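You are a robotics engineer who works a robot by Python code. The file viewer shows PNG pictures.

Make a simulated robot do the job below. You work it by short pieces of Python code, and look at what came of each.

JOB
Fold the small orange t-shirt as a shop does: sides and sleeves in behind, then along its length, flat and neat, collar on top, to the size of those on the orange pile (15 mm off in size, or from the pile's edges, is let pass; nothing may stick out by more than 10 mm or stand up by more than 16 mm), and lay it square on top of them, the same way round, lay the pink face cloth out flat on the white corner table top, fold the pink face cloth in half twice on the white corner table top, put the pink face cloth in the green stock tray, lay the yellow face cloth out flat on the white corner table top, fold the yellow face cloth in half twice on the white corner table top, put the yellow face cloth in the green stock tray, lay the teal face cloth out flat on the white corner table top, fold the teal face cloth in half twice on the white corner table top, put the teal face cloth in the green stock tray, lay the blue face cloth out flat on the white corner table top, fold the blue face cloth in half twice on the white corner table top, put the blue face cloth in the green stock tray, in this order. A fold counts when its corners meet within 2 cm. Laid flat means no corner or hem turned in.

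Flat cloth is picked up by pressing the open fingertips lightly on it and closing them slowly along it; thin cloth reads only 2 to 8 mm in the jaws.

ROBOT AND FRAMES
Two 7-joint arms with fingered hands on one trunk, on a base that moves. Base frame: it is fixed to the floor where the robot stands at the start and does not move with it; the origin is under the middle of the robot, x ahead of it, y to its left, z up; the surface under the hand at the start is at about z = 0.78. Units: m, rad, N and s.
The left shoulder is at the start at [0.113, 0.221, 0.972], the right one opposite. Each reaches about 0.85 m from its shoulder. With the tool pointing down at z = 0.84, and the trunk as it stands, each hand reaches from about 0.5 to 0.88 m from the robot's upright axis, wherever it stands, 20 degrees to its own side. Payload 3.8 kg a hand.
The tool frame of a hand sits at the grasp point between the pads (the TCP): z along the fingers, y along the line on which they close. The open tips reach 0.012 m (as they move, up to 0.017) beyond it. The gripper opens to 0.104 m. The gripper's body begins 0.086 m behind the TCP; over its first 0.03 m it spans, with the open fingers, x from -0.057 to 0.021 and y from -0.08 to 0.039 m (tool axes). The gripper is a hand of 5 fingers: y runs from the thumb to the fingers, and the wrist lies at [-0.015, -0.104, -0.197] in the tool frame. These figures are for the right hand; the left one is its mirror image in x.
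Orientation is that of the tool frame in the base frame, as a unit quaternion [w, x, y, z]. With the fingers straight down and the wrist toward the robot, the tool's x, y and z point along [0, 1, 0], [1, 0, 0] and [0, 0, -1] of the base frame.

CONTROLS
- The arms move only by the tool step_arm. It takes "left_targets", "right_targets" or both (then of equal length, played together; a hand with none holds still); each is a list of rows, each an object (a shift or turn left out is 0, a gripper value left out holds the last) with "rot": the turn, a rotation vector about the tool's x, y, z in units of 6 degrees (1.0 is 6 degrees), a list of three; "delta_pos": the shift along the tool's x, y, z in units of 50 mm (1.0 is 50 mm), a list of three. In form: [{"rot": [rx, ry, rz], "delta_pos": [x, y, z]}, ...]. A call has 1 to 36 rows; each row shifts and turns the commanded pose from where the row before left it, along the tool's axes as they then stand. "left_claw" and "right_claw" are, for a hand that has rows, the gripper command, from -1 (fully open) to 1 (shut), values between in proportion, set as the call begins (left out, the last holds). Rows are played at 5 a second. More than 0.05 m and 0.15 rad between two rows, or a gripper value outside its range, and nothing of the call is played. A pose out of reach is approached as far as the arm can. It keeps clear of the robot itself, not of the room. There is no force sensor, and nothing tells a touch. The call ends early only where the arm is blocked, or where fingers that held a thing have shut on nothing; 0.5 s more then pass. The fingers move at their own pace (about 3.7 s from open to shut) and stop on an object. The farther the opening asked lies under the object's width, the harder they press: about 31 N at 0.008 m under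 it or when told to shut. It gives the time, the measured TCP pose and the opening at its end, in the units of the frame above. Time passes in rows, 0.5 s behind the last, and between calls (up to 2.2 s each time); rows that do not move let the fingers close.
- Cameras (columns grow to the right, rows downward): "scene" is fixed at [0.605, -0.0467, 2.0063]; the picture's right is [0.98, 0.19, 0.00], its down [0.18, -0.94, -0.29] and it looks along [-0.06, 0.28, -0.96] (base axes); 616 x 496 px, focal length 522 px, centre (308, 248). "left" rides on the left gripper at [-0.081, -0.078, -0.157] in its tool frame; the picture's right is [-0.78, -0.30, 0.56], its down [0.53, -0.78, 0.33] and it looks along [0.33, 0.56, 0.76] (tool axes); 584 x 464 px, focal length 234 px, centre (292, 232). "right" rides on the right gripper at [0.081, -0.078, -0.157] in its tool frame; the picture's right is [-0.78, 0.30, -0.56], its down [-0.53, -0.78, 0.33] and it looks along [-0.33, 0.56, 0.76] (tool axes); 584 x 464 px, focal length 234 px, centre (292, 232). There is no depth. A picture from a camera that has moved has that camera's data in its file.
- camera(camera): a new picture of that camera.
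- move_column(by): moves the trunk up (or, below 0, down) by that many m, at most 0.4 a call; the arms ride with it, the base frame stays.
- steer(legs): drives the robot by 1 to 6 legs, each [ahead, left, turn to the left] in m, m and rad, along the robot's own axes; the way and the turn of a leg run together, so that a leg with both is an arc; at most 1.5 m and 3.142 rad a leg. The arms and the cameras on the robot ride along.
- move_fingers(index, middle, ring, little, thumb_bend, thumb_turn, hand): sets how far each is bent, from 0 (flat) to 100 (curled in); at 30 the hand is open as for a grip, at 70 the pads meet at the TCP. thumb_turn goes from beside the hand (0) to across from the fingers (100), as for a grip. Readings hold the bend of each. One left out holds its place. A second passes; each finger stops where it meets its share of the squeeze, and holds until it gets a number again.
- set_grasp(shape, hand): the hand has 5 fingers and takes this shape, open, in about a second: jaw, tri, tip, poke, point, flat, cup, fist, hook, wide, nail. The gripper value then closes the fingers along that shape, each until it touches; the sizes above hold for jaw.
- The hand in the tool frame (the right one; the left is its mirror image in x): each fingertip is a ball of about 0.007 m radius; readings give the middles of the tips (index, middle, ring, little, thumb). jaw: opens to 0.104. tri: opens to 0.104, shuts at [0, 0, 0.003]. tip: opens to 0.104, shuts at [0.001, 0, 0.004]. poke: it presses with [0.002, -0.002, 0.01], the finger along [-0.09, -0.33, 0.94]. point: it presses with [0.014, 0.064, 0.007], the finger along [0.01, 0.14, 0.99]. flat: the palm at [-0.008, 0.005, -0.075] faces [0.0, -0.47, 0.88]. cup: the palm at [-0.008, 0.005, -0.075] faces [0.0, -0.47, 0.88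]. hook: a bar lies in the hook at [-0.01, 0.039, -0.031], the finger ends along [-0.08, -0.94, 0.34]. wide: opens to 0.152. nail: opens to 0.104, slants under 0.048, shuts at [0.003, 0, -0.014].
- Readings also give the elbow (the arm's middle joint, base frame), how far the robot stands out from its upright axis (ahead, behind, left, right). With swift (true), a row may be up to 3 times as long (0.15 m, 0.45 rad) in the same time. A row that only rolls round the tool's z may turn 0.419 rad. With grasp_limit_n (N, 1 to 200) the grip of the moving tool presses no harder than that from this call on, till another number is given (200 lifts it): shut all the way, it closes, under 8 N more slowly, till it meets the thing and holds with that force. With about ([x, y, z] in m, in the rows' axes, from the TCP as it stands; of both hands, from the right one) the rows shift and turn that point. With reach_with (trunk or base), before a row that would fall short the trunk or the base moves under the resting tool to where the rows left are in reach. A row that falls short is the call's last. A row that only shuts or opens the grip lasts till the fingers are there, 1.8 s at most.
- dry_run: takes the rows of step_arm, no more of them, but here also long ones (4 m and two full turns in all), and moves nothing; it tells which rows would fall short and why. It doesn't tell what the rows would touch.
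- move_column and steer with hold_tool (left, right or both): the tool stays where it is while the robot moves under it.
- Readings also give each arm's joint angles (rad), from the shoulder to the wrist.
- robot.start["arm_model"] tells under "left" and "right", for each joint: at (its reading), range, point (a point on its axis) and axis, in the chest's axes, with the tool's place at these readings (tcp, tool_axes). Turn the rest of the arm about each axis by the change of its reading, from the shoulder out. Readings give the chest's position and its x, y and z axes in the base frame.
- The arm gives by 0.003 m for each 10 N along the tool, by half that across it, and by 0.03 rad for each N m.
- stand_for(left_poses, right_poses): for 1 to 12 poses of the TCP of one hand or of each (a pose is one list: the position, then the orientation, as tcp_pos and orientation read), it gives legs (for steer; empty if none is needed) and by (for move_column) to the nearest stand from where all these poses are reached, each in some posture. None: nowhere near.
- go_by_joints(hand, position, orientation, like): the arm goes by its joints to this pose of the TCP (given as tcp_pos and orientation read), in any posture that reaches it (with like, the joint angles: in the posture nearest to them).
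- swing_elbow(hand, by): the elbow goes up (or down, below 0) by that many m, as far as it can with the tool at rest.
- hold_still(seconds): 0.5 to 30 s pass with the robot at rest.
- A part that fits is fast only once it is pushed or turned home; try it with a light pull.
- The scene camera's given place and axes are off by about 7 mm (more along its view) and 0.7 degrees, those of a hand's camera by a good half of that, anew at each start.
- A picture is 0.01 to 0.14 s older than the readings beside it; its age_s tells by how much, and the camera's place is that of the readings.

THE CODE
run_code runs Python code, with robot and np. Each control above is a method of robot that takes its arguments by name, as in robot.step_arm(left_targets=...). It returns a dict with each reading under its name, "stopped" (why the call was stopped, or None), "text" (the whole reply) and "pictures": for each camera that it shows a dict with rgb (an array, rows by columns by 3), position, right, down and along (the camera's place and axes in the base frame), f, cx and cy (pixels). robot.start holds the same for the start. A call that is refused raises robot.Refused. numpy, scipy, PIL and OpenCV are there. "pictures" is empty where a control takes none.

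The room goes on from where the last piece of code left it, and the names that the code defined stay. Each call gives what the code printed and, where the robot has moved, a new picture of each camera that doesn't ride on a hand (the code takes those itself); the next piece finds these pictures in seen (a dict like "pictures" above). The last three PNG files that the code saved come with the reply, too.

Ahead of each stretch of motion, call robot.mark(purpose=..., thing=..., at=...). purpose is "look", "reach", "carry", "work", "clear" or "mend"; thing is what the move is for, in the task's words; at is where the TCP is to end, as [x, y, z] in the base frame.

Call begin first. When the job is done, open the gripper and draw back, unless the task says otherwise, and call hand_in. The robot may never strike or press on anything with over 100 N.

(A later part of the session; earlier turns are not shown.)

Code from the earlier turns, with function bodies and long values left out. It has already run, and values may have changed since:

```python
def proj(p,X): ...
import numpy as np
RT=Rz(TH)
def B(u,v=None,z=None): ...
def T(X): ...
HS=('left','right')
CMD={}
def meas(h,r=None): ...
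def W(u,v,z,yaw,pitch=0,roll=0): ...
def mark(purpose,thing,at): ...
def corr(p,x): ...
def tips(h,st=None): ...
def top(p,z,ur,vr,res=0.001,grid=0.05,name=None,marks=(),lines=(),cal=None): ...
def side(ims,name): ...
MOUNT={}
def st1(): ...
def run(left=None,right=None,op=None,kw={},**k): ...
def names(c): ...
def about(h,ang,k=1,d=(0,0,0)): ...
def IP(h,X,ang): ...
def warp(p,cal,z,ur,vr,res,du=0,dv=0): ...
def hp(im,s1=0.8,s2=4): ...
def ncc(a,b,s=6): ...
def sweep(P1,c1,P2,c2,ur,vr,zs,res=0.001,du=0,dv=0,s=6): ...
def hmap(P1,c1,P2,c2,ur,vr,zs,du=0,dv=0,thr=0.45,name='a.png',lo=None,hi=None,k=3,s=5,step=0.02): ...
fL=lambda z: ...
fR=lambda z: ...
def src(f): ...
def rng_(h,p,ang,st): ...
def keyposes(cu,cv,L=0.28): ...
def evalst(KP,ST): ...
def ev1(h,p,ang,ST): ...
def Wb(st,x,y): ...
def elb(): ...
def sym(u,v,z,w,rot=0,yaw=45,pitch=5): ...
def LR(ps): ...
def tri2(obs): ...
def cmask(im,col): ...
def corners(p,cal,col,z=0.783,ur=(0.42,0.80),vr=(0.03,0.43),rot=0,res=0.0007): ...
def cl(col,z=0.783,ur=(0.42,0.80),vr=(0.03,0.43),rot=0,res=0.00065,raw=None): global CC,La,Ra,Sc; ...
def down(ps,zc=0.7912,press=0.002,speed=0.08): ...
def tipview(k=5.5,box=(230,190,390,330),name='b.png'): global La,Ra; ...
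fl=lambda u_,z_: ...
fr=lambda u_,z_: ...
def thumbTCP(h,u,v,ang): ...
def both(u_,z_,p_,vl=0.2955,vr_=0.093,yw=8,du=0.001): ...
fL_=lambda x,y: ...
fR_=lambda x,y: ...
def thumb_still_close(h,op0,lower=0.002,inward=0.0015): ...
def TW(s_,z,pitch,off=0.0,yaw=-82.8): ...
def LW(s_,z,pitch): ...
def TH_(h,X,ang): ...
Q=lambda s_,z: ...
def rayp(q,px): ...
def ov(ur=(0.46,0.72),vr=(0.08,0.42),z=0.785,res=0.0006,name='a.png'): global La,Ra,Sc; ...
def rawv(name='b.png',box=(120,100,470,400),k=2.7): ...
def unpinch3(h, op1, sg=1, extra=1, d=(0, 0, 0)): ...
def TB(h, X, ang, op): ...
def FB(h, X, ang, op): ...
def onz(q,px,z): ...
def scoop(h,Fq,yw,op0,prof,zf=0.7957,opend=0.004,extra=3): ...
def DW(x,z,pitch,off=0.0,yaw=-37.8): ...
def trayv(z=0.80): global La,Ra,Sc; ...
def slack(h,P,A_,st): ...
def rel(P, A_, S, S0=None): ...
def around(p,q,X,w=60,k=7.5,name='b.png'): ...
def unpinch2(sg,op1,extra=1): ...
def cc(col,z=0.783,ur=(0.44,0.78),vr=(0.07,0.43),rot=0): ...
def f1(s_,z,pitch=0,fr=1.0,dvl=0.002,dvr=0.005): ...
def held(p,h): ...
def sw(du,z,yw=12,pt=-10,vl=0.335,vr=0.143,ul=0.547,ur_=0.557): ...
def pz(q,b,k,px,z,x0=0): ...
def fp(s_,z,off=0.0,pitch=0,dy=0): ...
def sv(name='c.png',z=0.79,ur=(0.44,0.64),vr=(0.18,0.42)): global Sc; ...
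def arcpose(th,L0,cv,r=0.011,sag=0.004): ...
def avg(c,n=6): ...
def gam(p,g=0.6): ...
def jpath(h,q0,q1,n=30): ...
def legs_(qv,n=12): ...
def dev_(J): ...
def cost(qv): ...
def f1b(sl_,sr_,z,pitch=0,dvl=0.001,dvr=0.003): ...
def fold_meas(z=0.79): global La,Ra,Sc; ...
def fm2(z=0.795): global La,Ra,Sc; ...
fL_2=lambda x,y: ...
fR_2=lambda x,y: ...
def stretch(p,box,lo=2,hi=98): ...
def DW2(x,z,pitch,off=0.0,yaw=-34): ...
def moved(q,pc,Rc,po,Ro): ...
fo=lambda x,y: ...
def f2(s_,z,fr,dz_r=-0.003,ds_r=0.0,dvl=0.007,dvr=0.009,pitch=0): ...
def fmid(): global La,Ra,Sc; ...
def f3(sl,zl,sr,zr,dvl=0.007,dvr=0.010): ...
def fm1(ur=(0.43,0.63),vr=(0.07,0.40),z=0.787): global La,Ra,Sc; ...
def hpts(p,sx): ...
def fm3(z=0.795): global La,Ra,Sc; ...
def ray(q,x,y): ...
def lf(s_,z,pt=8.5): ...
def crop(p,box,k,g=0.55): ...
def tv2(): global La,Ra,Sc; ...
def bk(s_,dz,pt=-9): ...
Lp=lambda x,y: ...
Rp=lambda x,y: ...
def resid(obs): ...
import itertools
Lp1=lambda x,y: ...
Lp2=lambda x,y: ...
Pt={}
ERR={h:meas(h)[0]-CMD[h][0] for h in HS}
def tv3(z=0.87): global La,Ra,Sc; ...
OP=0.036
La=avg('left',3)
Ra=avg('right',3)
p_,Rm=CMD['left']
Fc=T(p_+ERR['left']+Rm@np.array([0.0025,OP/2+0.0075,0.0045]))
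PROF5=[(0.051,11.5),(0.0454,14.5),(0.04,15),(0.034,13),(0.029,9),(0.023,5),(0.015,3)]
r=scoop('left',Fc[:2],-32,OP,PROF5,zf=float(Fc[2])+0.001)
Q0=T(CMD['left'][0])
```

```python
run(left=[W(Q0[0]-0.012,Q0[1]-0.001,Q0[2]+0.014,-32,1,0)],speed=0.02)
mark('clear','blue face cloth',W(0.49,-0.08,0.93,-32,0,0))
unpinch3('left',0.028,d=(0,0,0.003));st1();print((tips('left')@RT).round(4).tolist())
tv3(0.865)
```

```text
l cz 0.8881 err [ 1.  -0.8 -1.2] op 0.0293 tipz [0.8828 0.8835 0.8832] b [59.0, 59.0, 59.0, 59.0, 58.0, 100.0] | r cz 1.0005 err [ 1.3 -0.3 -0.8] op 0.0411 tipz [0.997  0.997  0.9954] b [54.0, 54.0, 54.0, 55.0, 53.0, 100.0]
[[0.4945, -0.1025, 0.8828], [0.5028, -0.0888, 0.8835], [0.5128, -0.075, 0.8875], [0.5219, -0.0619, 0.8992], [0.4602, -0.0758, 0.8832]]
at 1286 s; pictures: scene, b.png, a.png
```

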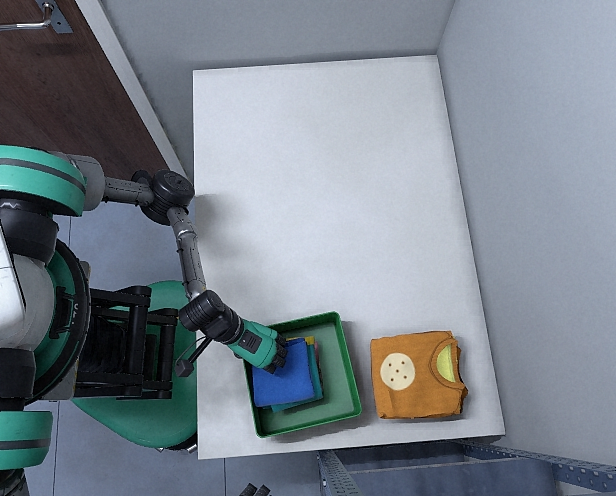

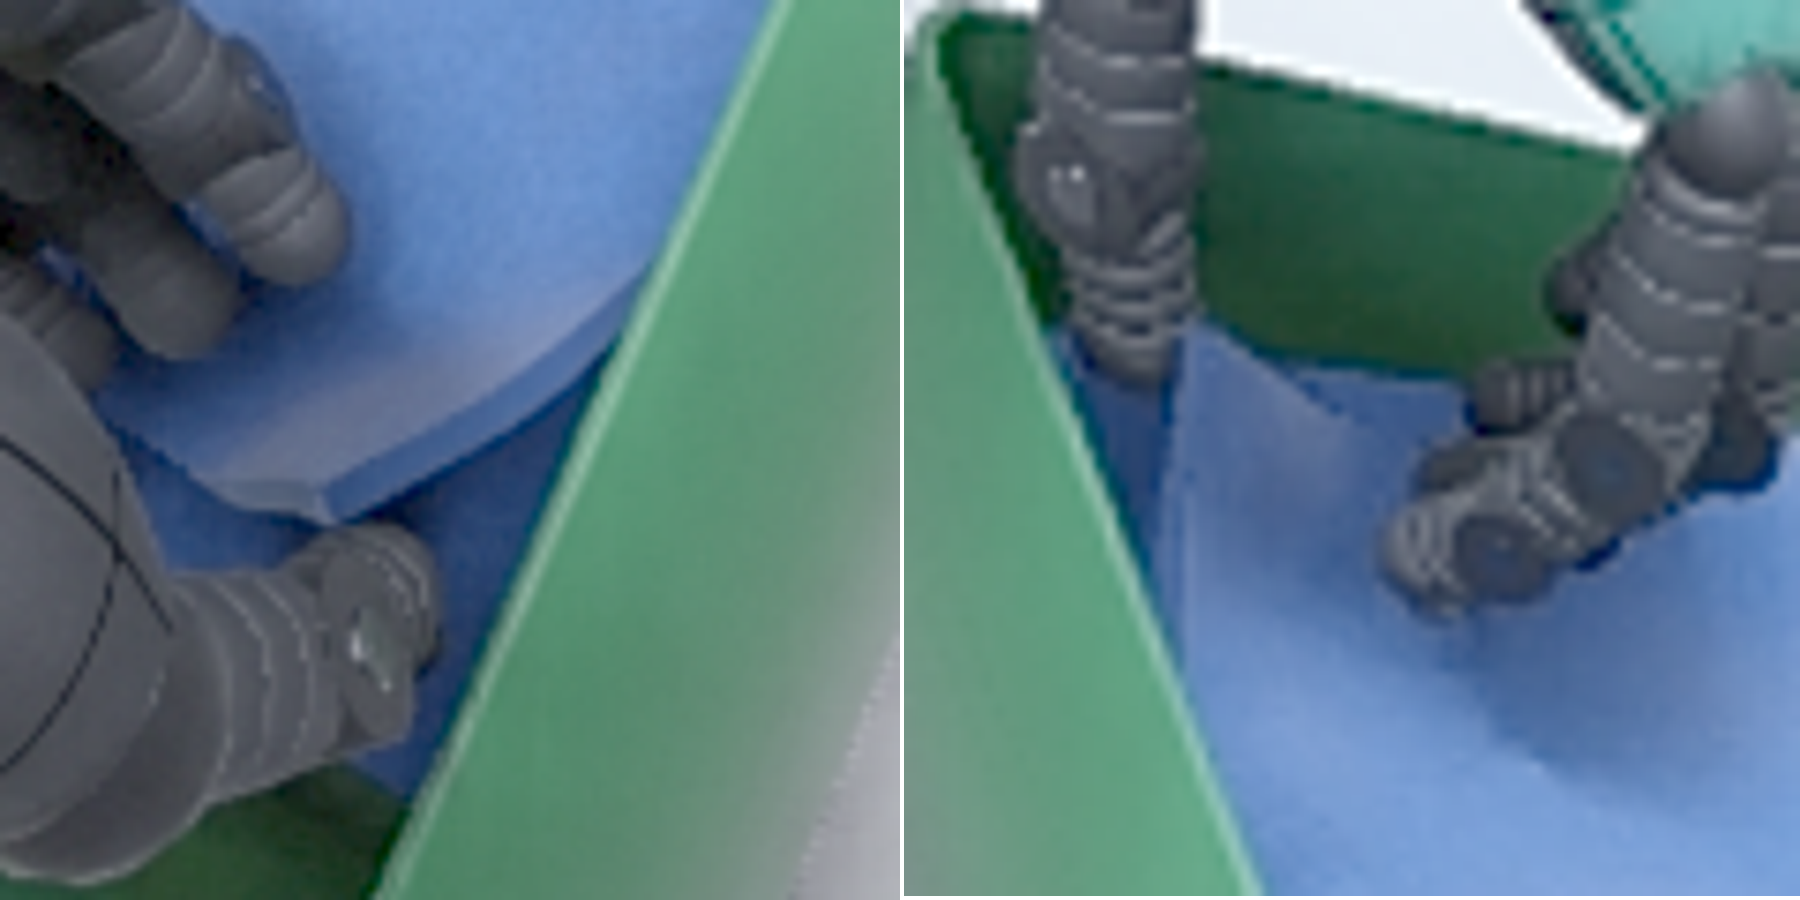

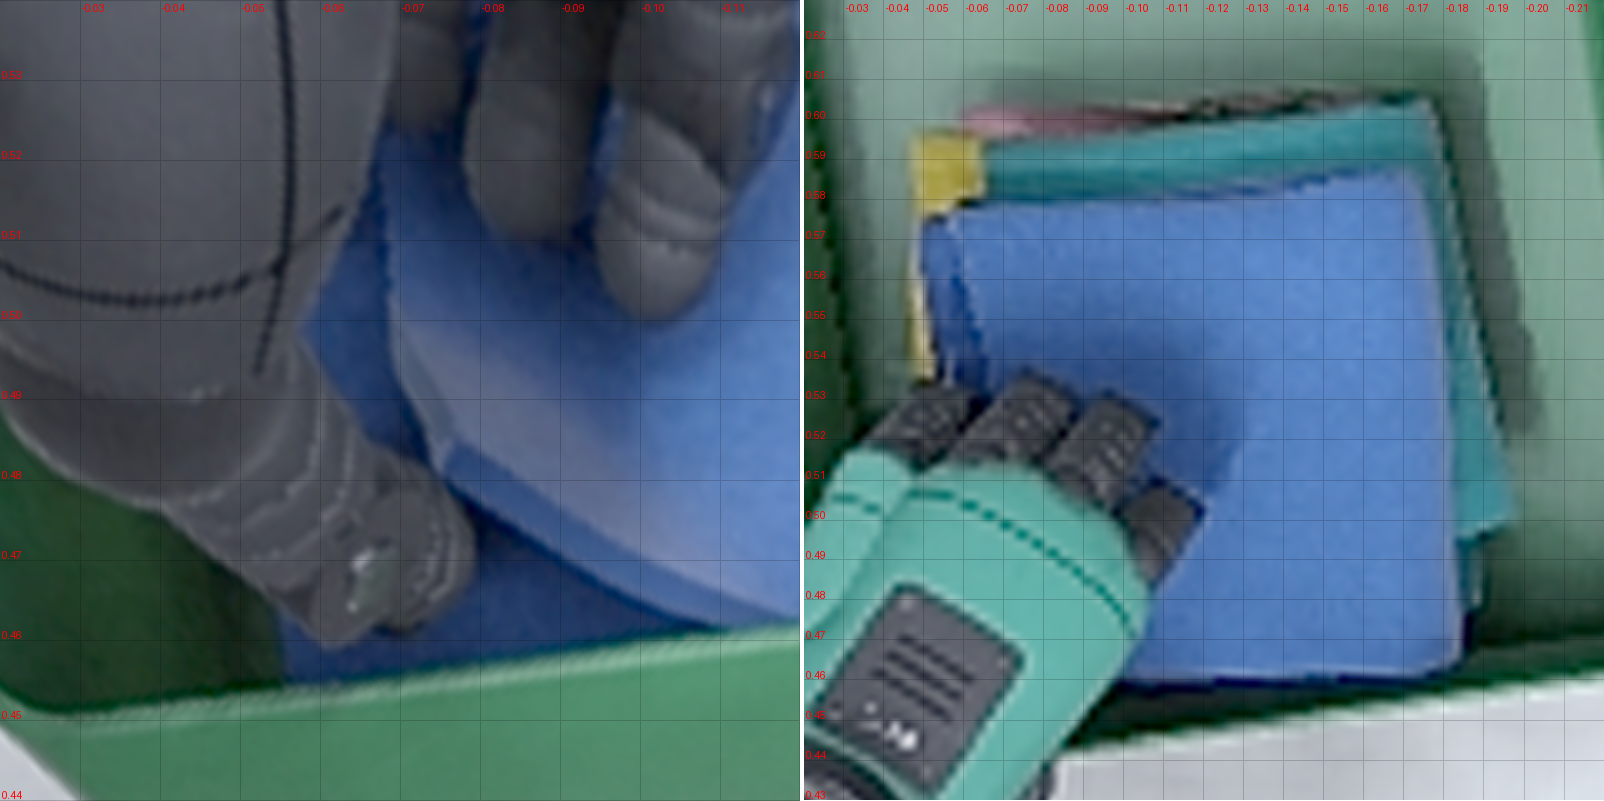

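```python
p_=T(CMD['left'][0])
run(left=[W(p_[0]-0.003,p_[1]+0.002,p_[2]+0.014,-32,0,0),W(p_[0]-0.002,p_[1]+0.004,p_[2]+0.03,-34,-1,0),W(0.495,-0.085,0.935,-39,-2,0)],op={'left':0.037},speed=0.04);st1()
Sc=avg('scene',6);La=avg('left',8);Ra=avg('right',6);LaU1=La
def ctr(La,k=15):
    q=corr(La,MOUNT['left']);c2=proj(q,B(np.array([0.465,-0.06,0.865])));b=(int(c2[0])-30,int(c2[1])-30,int(c2[0])+30,int(c2[1])+30);return q,b
qU1,bU1=ctr(La);print(bU1,T(qU1['position']))
side([crop(La,bU1,15,0.5),crop(Ra,(175,95,225,145),18,0.5)],'b.png')
side([crop(La,(200,130,500,430),3,0.6),top(gam(Sc,0.6),0.865,(0.43,0.65),(-0.23,-0.01),res=0.00025,grid=0.01)],'a.png')
```

```text
l cz 0.9350 err [ 1.2 -1.7 -1.1] op 0.0364 tipz [0.9292 0.9288 0.932 ] b [56.0, 56.0, 56.0, 55.0, 56.0, 100.0] | r cz 1.0005 err [ 1.3 -0.5 -1. ] op 0.0411 tipz [0.9968 0.9968 0.9952] b [54.0, 54.0, 54.0, 55.0, 53.0, 100.0]
(315, 289, 375, 349) [ 0.38755395 -0.09898546  1.09248013]
at 1288 s; pictures: scene, b.png, a.png
```

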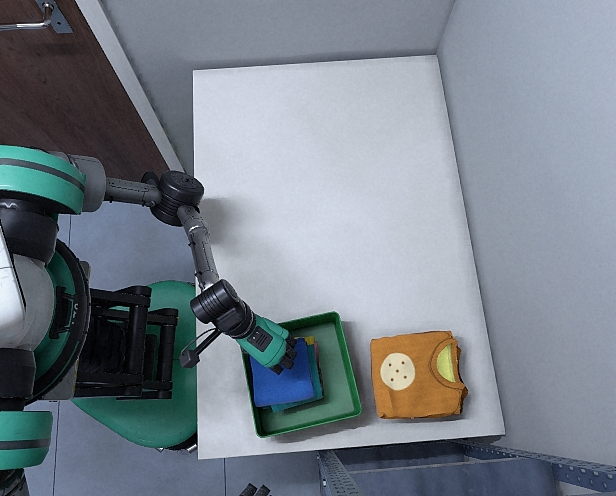

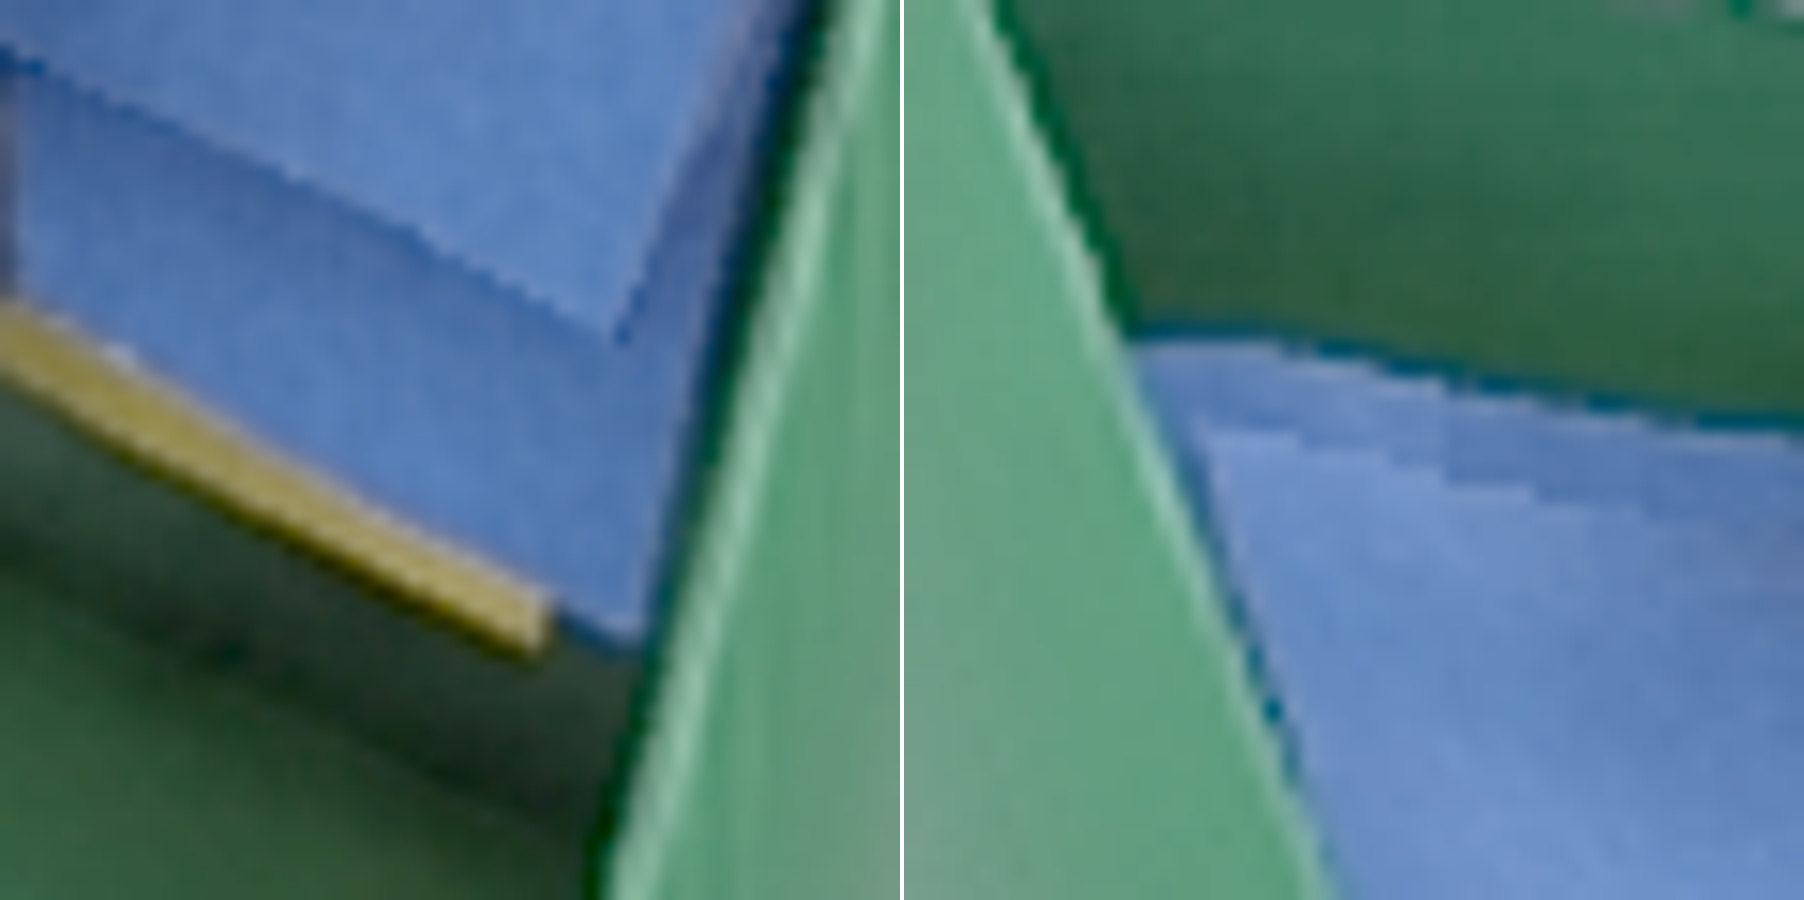

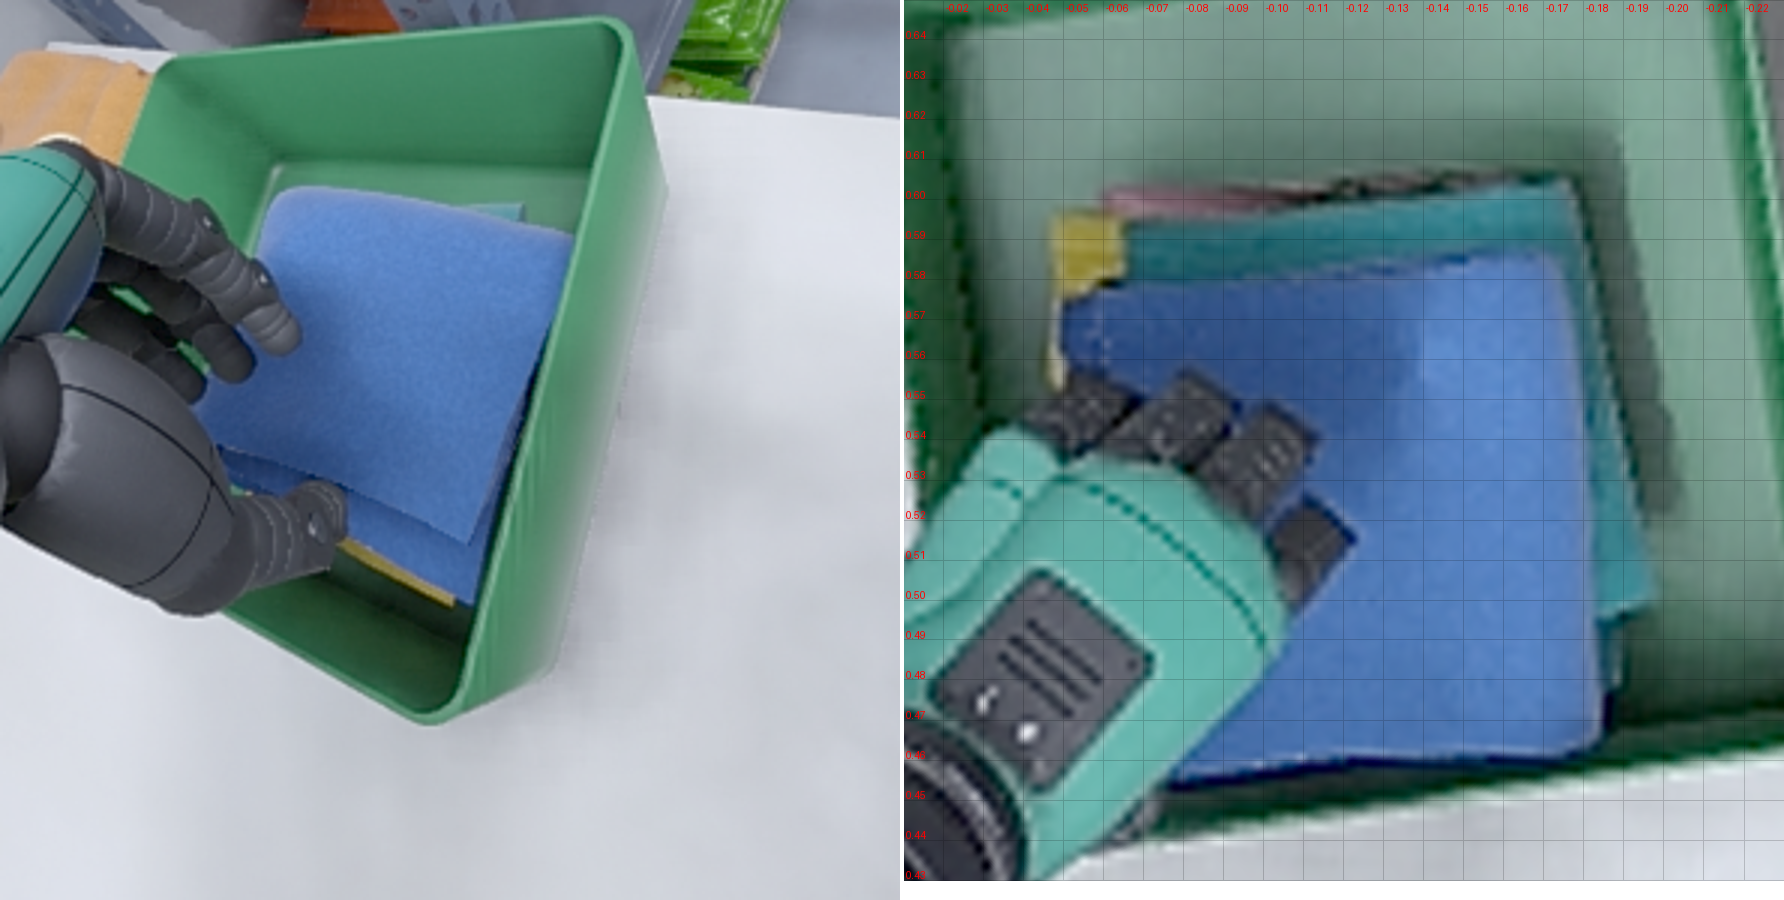

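```python
tg=W(0.53,0.035,0.925,-62,0,0)
mark('look','blue face cloth',tg)
run(left=[W(0.505,-0.035,0.94,-48,-1,0),tg],speed=0.08);st1();elb()
Sc=avg('scene',8);La=avg('left',8);LaU2=La
qU2,bU2=ctr(La);print(bU2,T(qU2['position']))
side([crop(La,bU2,15,0.5),top(gam(Sc,0.6),0.865,(0.435,0.525),(-0.11,-0.02),res=0.0001,grid=0.01)],'b.png')
side([crop(La,(230,60,460,290),3.9,0.6),top(gam(Sc,0.6),0.865,(0.43,0.65),(-0.23,-0.01),res=0.00025,grid=0.01)],'a.png')
```

```text
l cz 0.9250 err [ 1.8 -1.  -1.1] op 0.0364 tipz [0.9201 0.9197 0.921 ] b [56.0, 56.0, 56.0, 55.0, 56.0, 100.0] | r cz 1.0005 err [ 1.3 -0.3 -0.9] op 0.0411 tipz [0.9969 0.9969 0.9953] b [54.0, 54.0, 54.0, 55.0, 53.0, 100.0]
l elbow [0.295 0.354 0.98 ] r elbow [ 0.099 -0.474  1.026]
(363, 155, 423, 215) [0.42433282 0.06987236 1.07972324]
at 1290 s; pictures: scene, b.png, a.png
```

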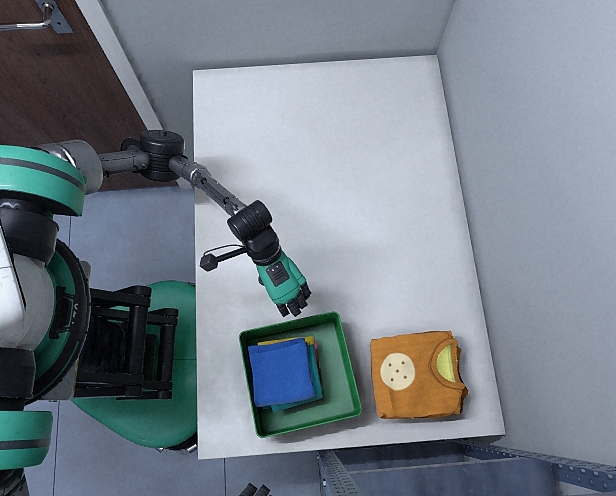

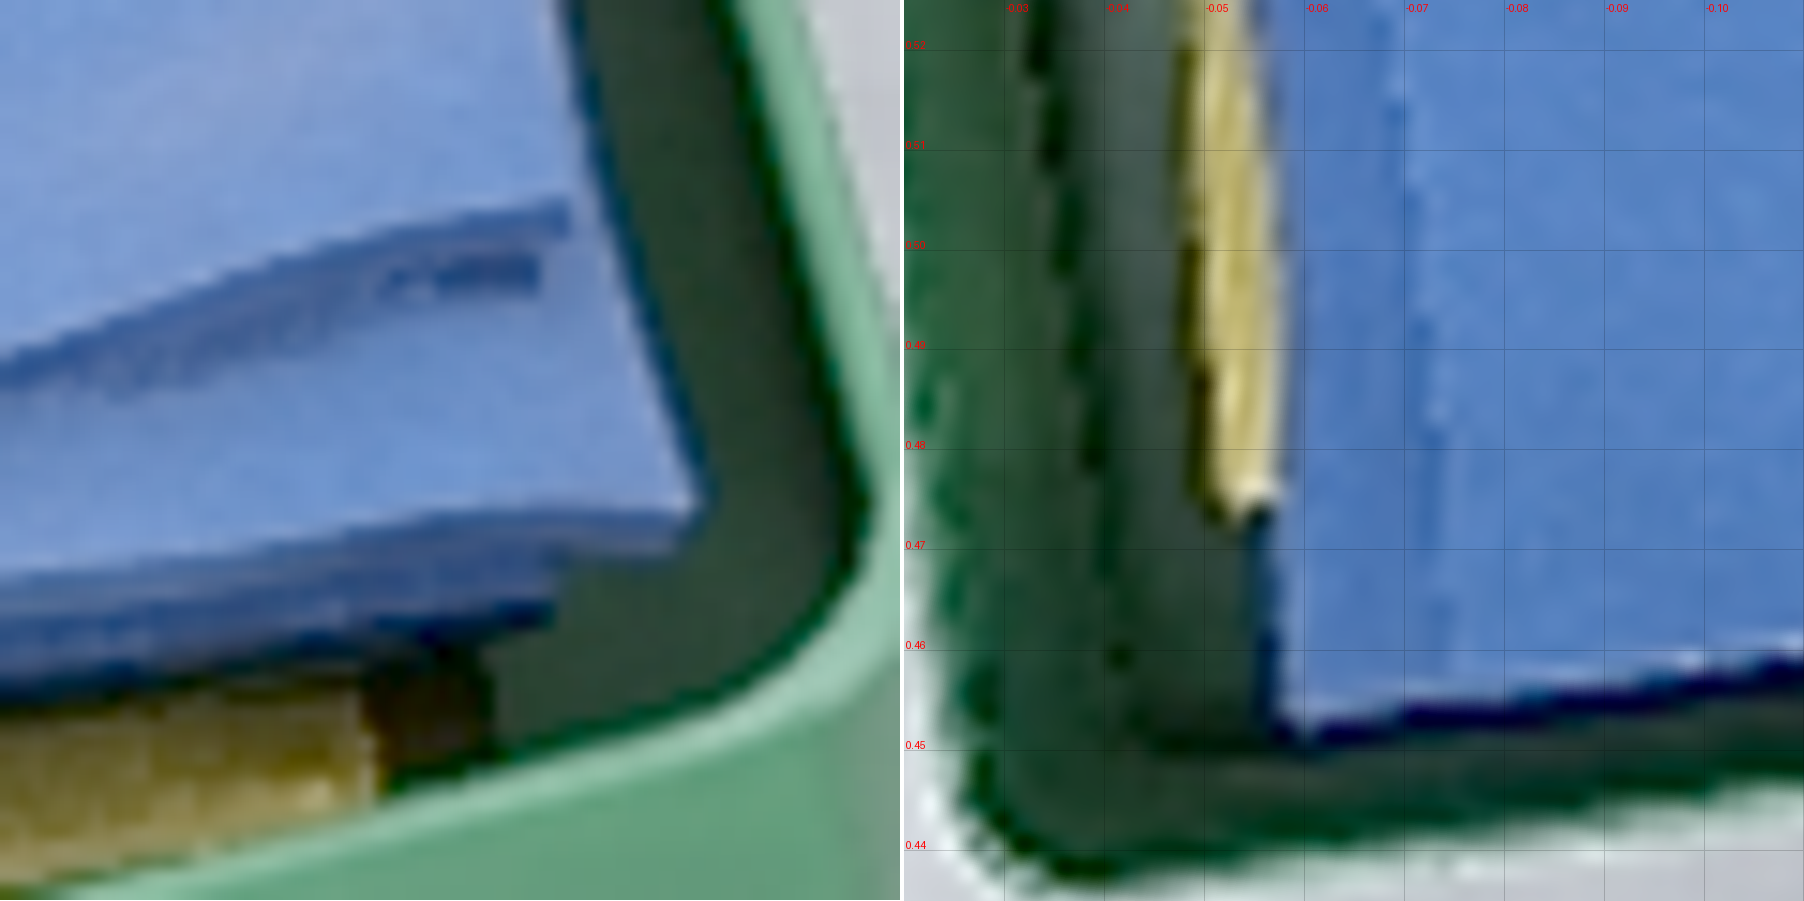

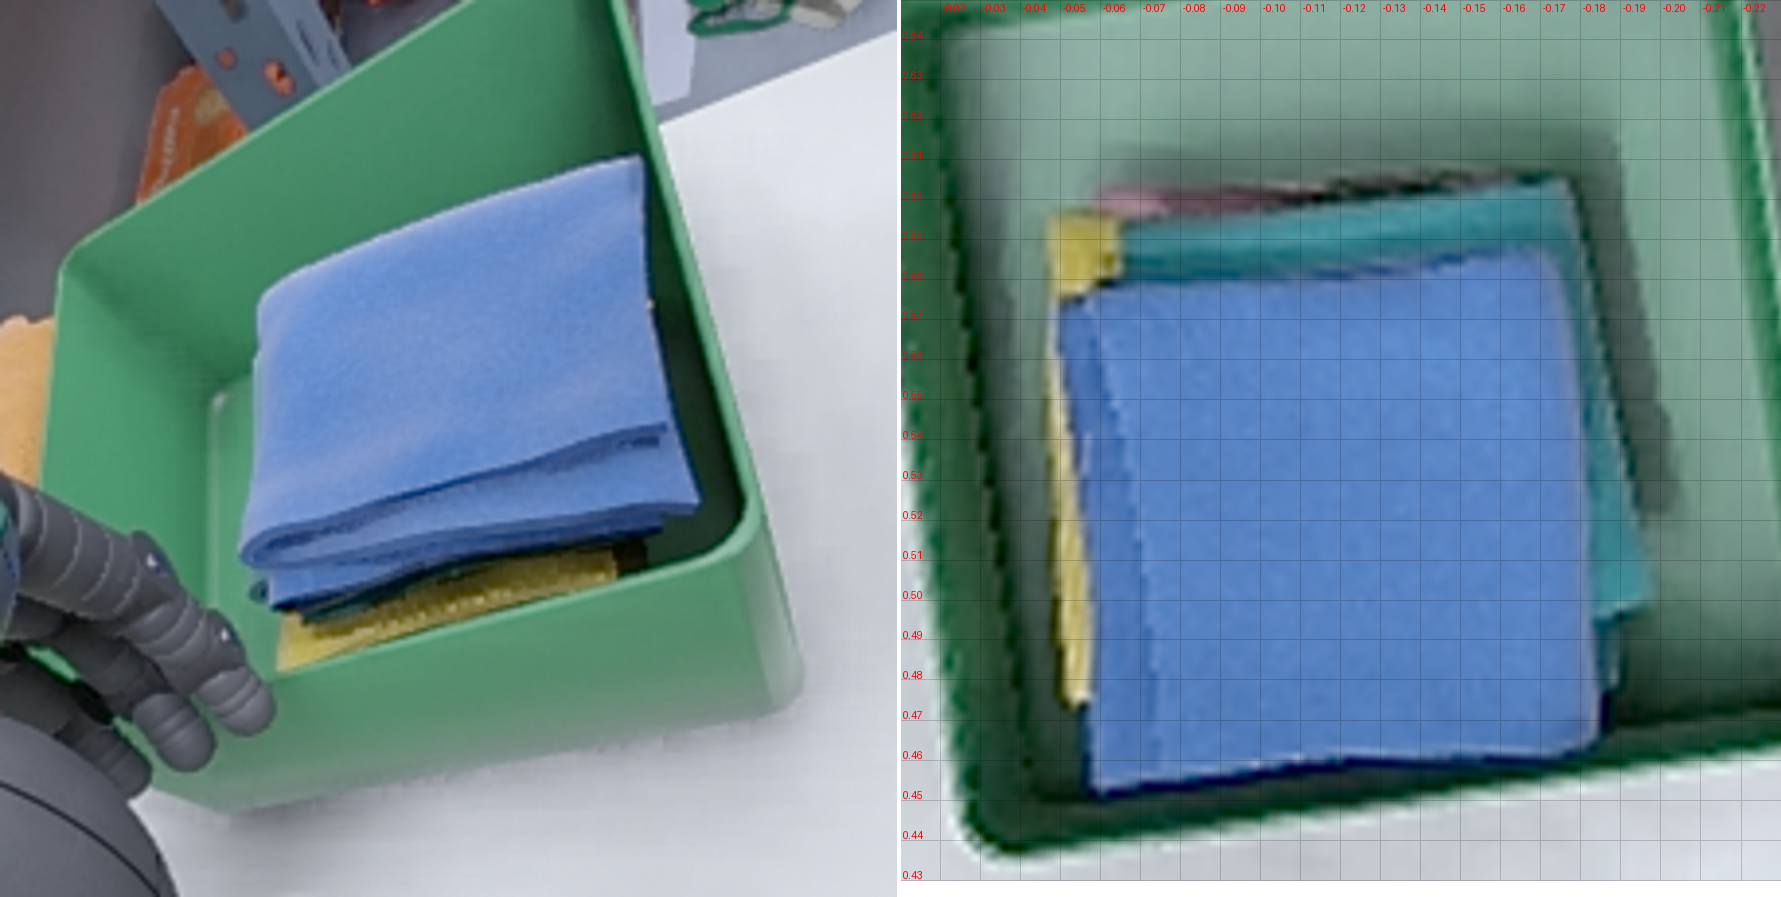

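```python
P1=lambda x,y:(qU1,bU1[0]+x/15,bU1[1]+y/15);P2=lambda x,y:(qU2,bU2[0]+x/15,bU2[1]+y/15)
Pn={}
for nm,l_,r_ in(('L3',(637,648),(692,528)),('L4',(622,338),(572,215)),('yel',(540,650),(492,760))):
    X,e=resid([P1(*l_),P2(*r_)]);Pn[nm]=X;print(nm,X.round(4),np.round(e,4))
C=T(qU2['position']);d=ray(*P2(553,592))
for vv in (-0.051,-0.053,-0.055): print('L2',(C+d*(vv-C[1])/d[1]).round(4))
Pn['L2']=C+d*(-0.0535-C[1])/d[1];Pn['L1']=Pt['L1']+np.array([-0.003,0.001,0])
for a_,b_ in itertools.combinations(['L1','L2','L3','L4'],2): print(a_,b_,round(float(np.linalg.norm(Pn[a_]-Pn[b_])),4),round(float(np.linalg.norm((Pn[a_]-Pn[b_])[:2])),4))
```

```text
L3 [ 0.4522 -0.0544  0.8594] [0.0002 0.0002]
L4 [ 0.4565 -0.0723  0.8706] [0.0003 0.0003]
yel [ 0.4653 -0.048   0.8423] [0.0023 0.0023]
L2 [ 0.4602 -0.051   0.8604]
L2 [ 0.4608 -0.053   0.8567]
L2 [ 0.4614 -0.055   0.8531]
L1 L2 0.0109 0.0106
L1 L3 0.0145 0.0131
L1 L4 0.0199 0.0093
L2 L3 0.0095 0.0088
L2 L4 0.0243 0.0193
L3 L4 0.0215 0.0184
at 1290 s; pictures: none, as the robot has not moved
```

```python
ERR={h:meas(h)[0]-CMD[h][0] for h in HS};print(ERR['left'])
AN=(-68,14,0);OP=0.034
hv=TB('left',(0.472,-0.0595,0.884),AN,OP)
mark('mend','blue face cloth',hv)
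run(left=[TB('left',(0.485,-0.02,0.922),(-65,7,0),OP),TB('left',(0.474,-0.055,0.905),(-68,12,0),OP),hv],op={'left':OP},speed=0.06);st1();elb()
print((tips('left')@RT).round(4).tolist())
tv3(0.865)
```

```text
[ 0.0020292  -0.00046341 -0.0011    ]
l cz 0.8954 err [ 1.6 -0.7 -1.5] op 0.0352 tipz [0.8948 0.8955 0.8854] b [57.0, 57.0, 57.0, 57.0, 56.0, 100.0] | r cz 1.0005 err [ 1.3 -0.3 -0.9] op 0.0411 tipz [0.9969 0.9969 0.9953] b [54.0, 54.0, 54.0, 55.0, 53.0, 100.0]
l elbow [0.269 0.318 0.939] r elbow [ 0.099 -0.474  1.026]
[[0.4832, -0.1052, 0.8948], [0.5, -0.0986, 0.8955], [0.5141, -0.0929, 0.9001], [0.5282, -0.085, 0.9119], [0.4715, -0.059, 0.8854]]
at 1293 s; pictures: scene, b.png, a.png
```

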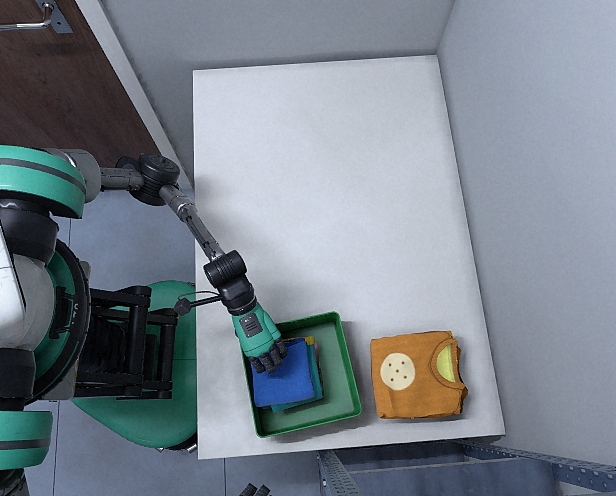

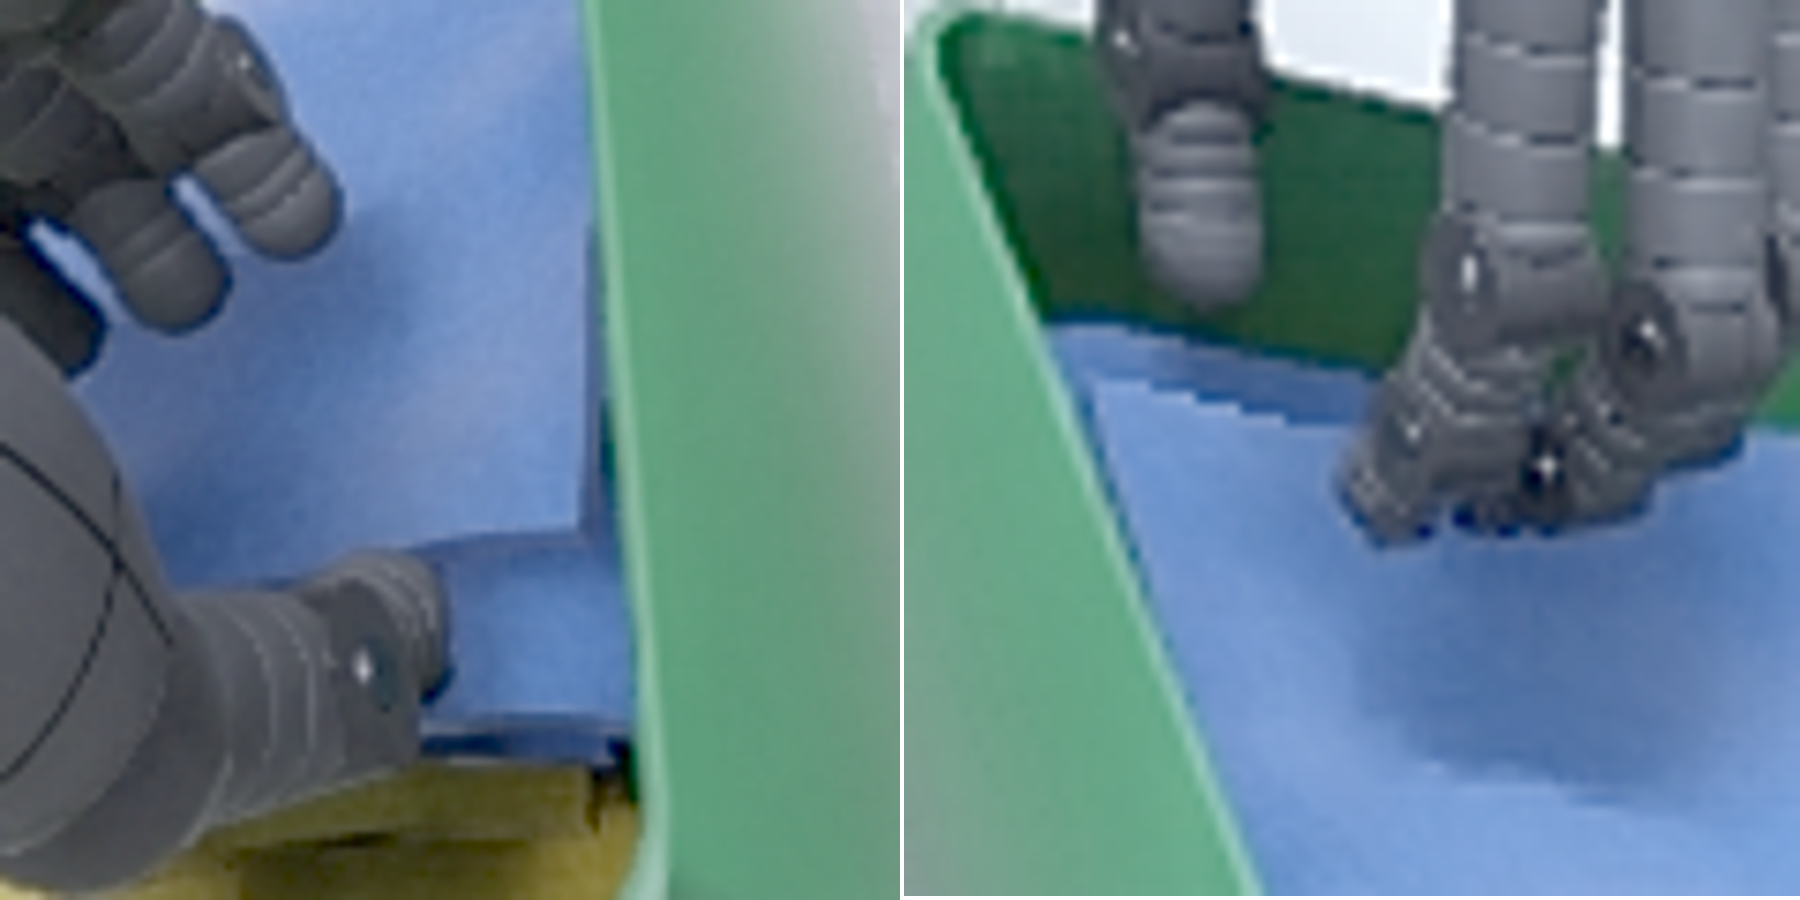

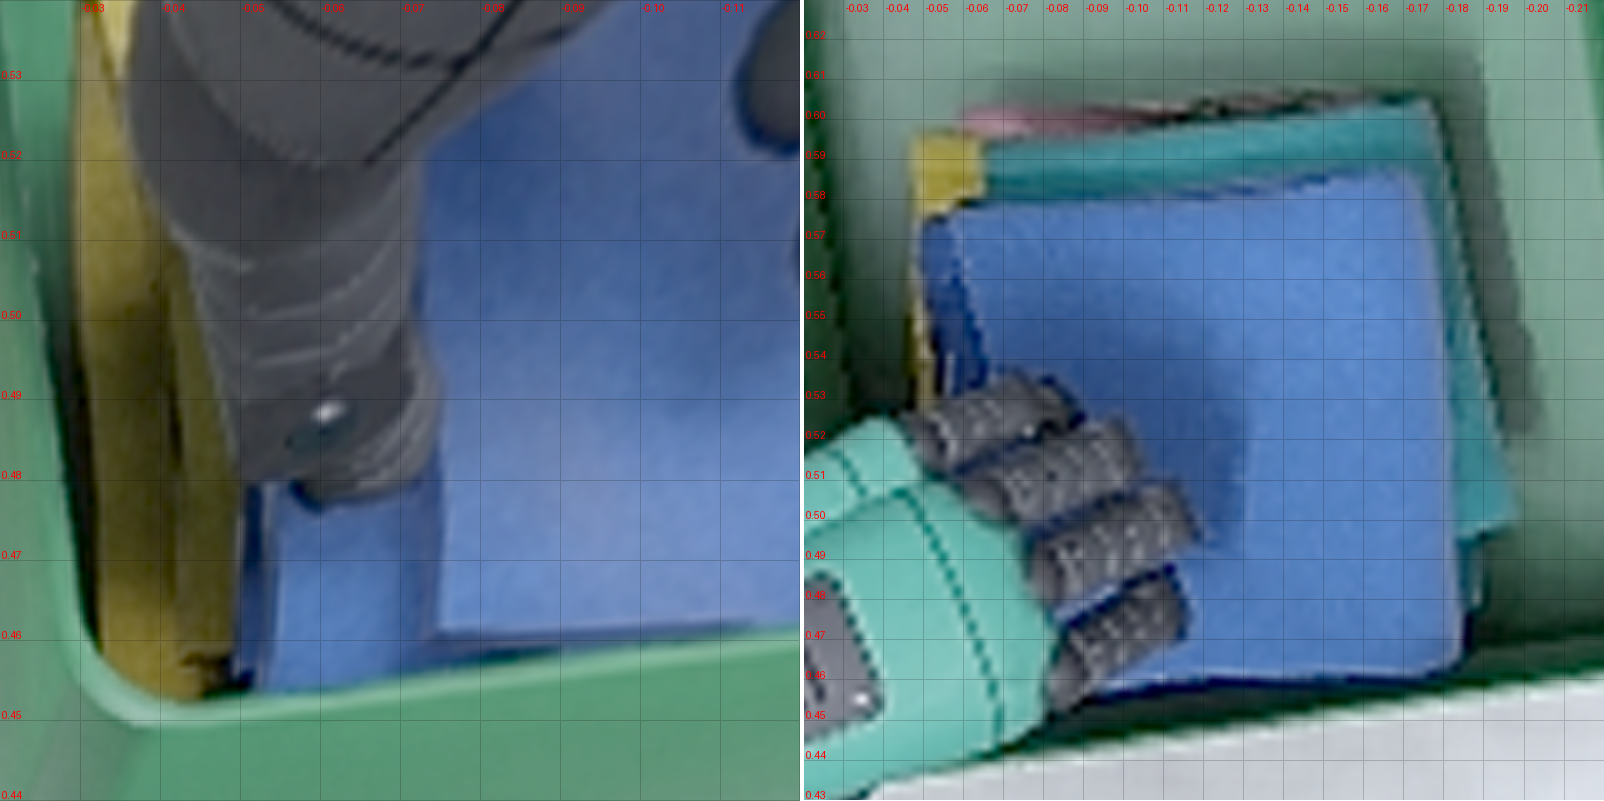

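```python
run(left=[TB('left',(0.4725,-0.0605,0.859),(-68,16,0),OP)],speed=0.03);st1();elb()
print((tips('left')@RT).round(4).tolist())
tv3(0.86)
```

```text
l cz 0.8712 err [ 1.2 -1.2 -2.1] op 0.0352 tipz [0.8708 0.8716 0.8598] b [57.0, 57.0, 57.0, 57.0, 56.0, 100.0] | r cz 1.0005 err [ 1.3 -0.3 -0.9] op 0.0411 tipz [0.9969 0.9969 0.9953] b [54.0, 54.0, 54.0, 55.0, 53.0, 100.0]
l elbow [0.254 0.324 0.931] r elbow [ 0.099 -0.474  1.026]
[[0.4832, -0.1063, 0.8708], [0.4999, -0.0997, 0.8716], [0.514, -0.0938, 0.8763], [0.5279, -0.0855, 0.888], [0.4716, -0.0605, 0.8598]]
at 1295 s; pictures: scene, b.png, a.png
```

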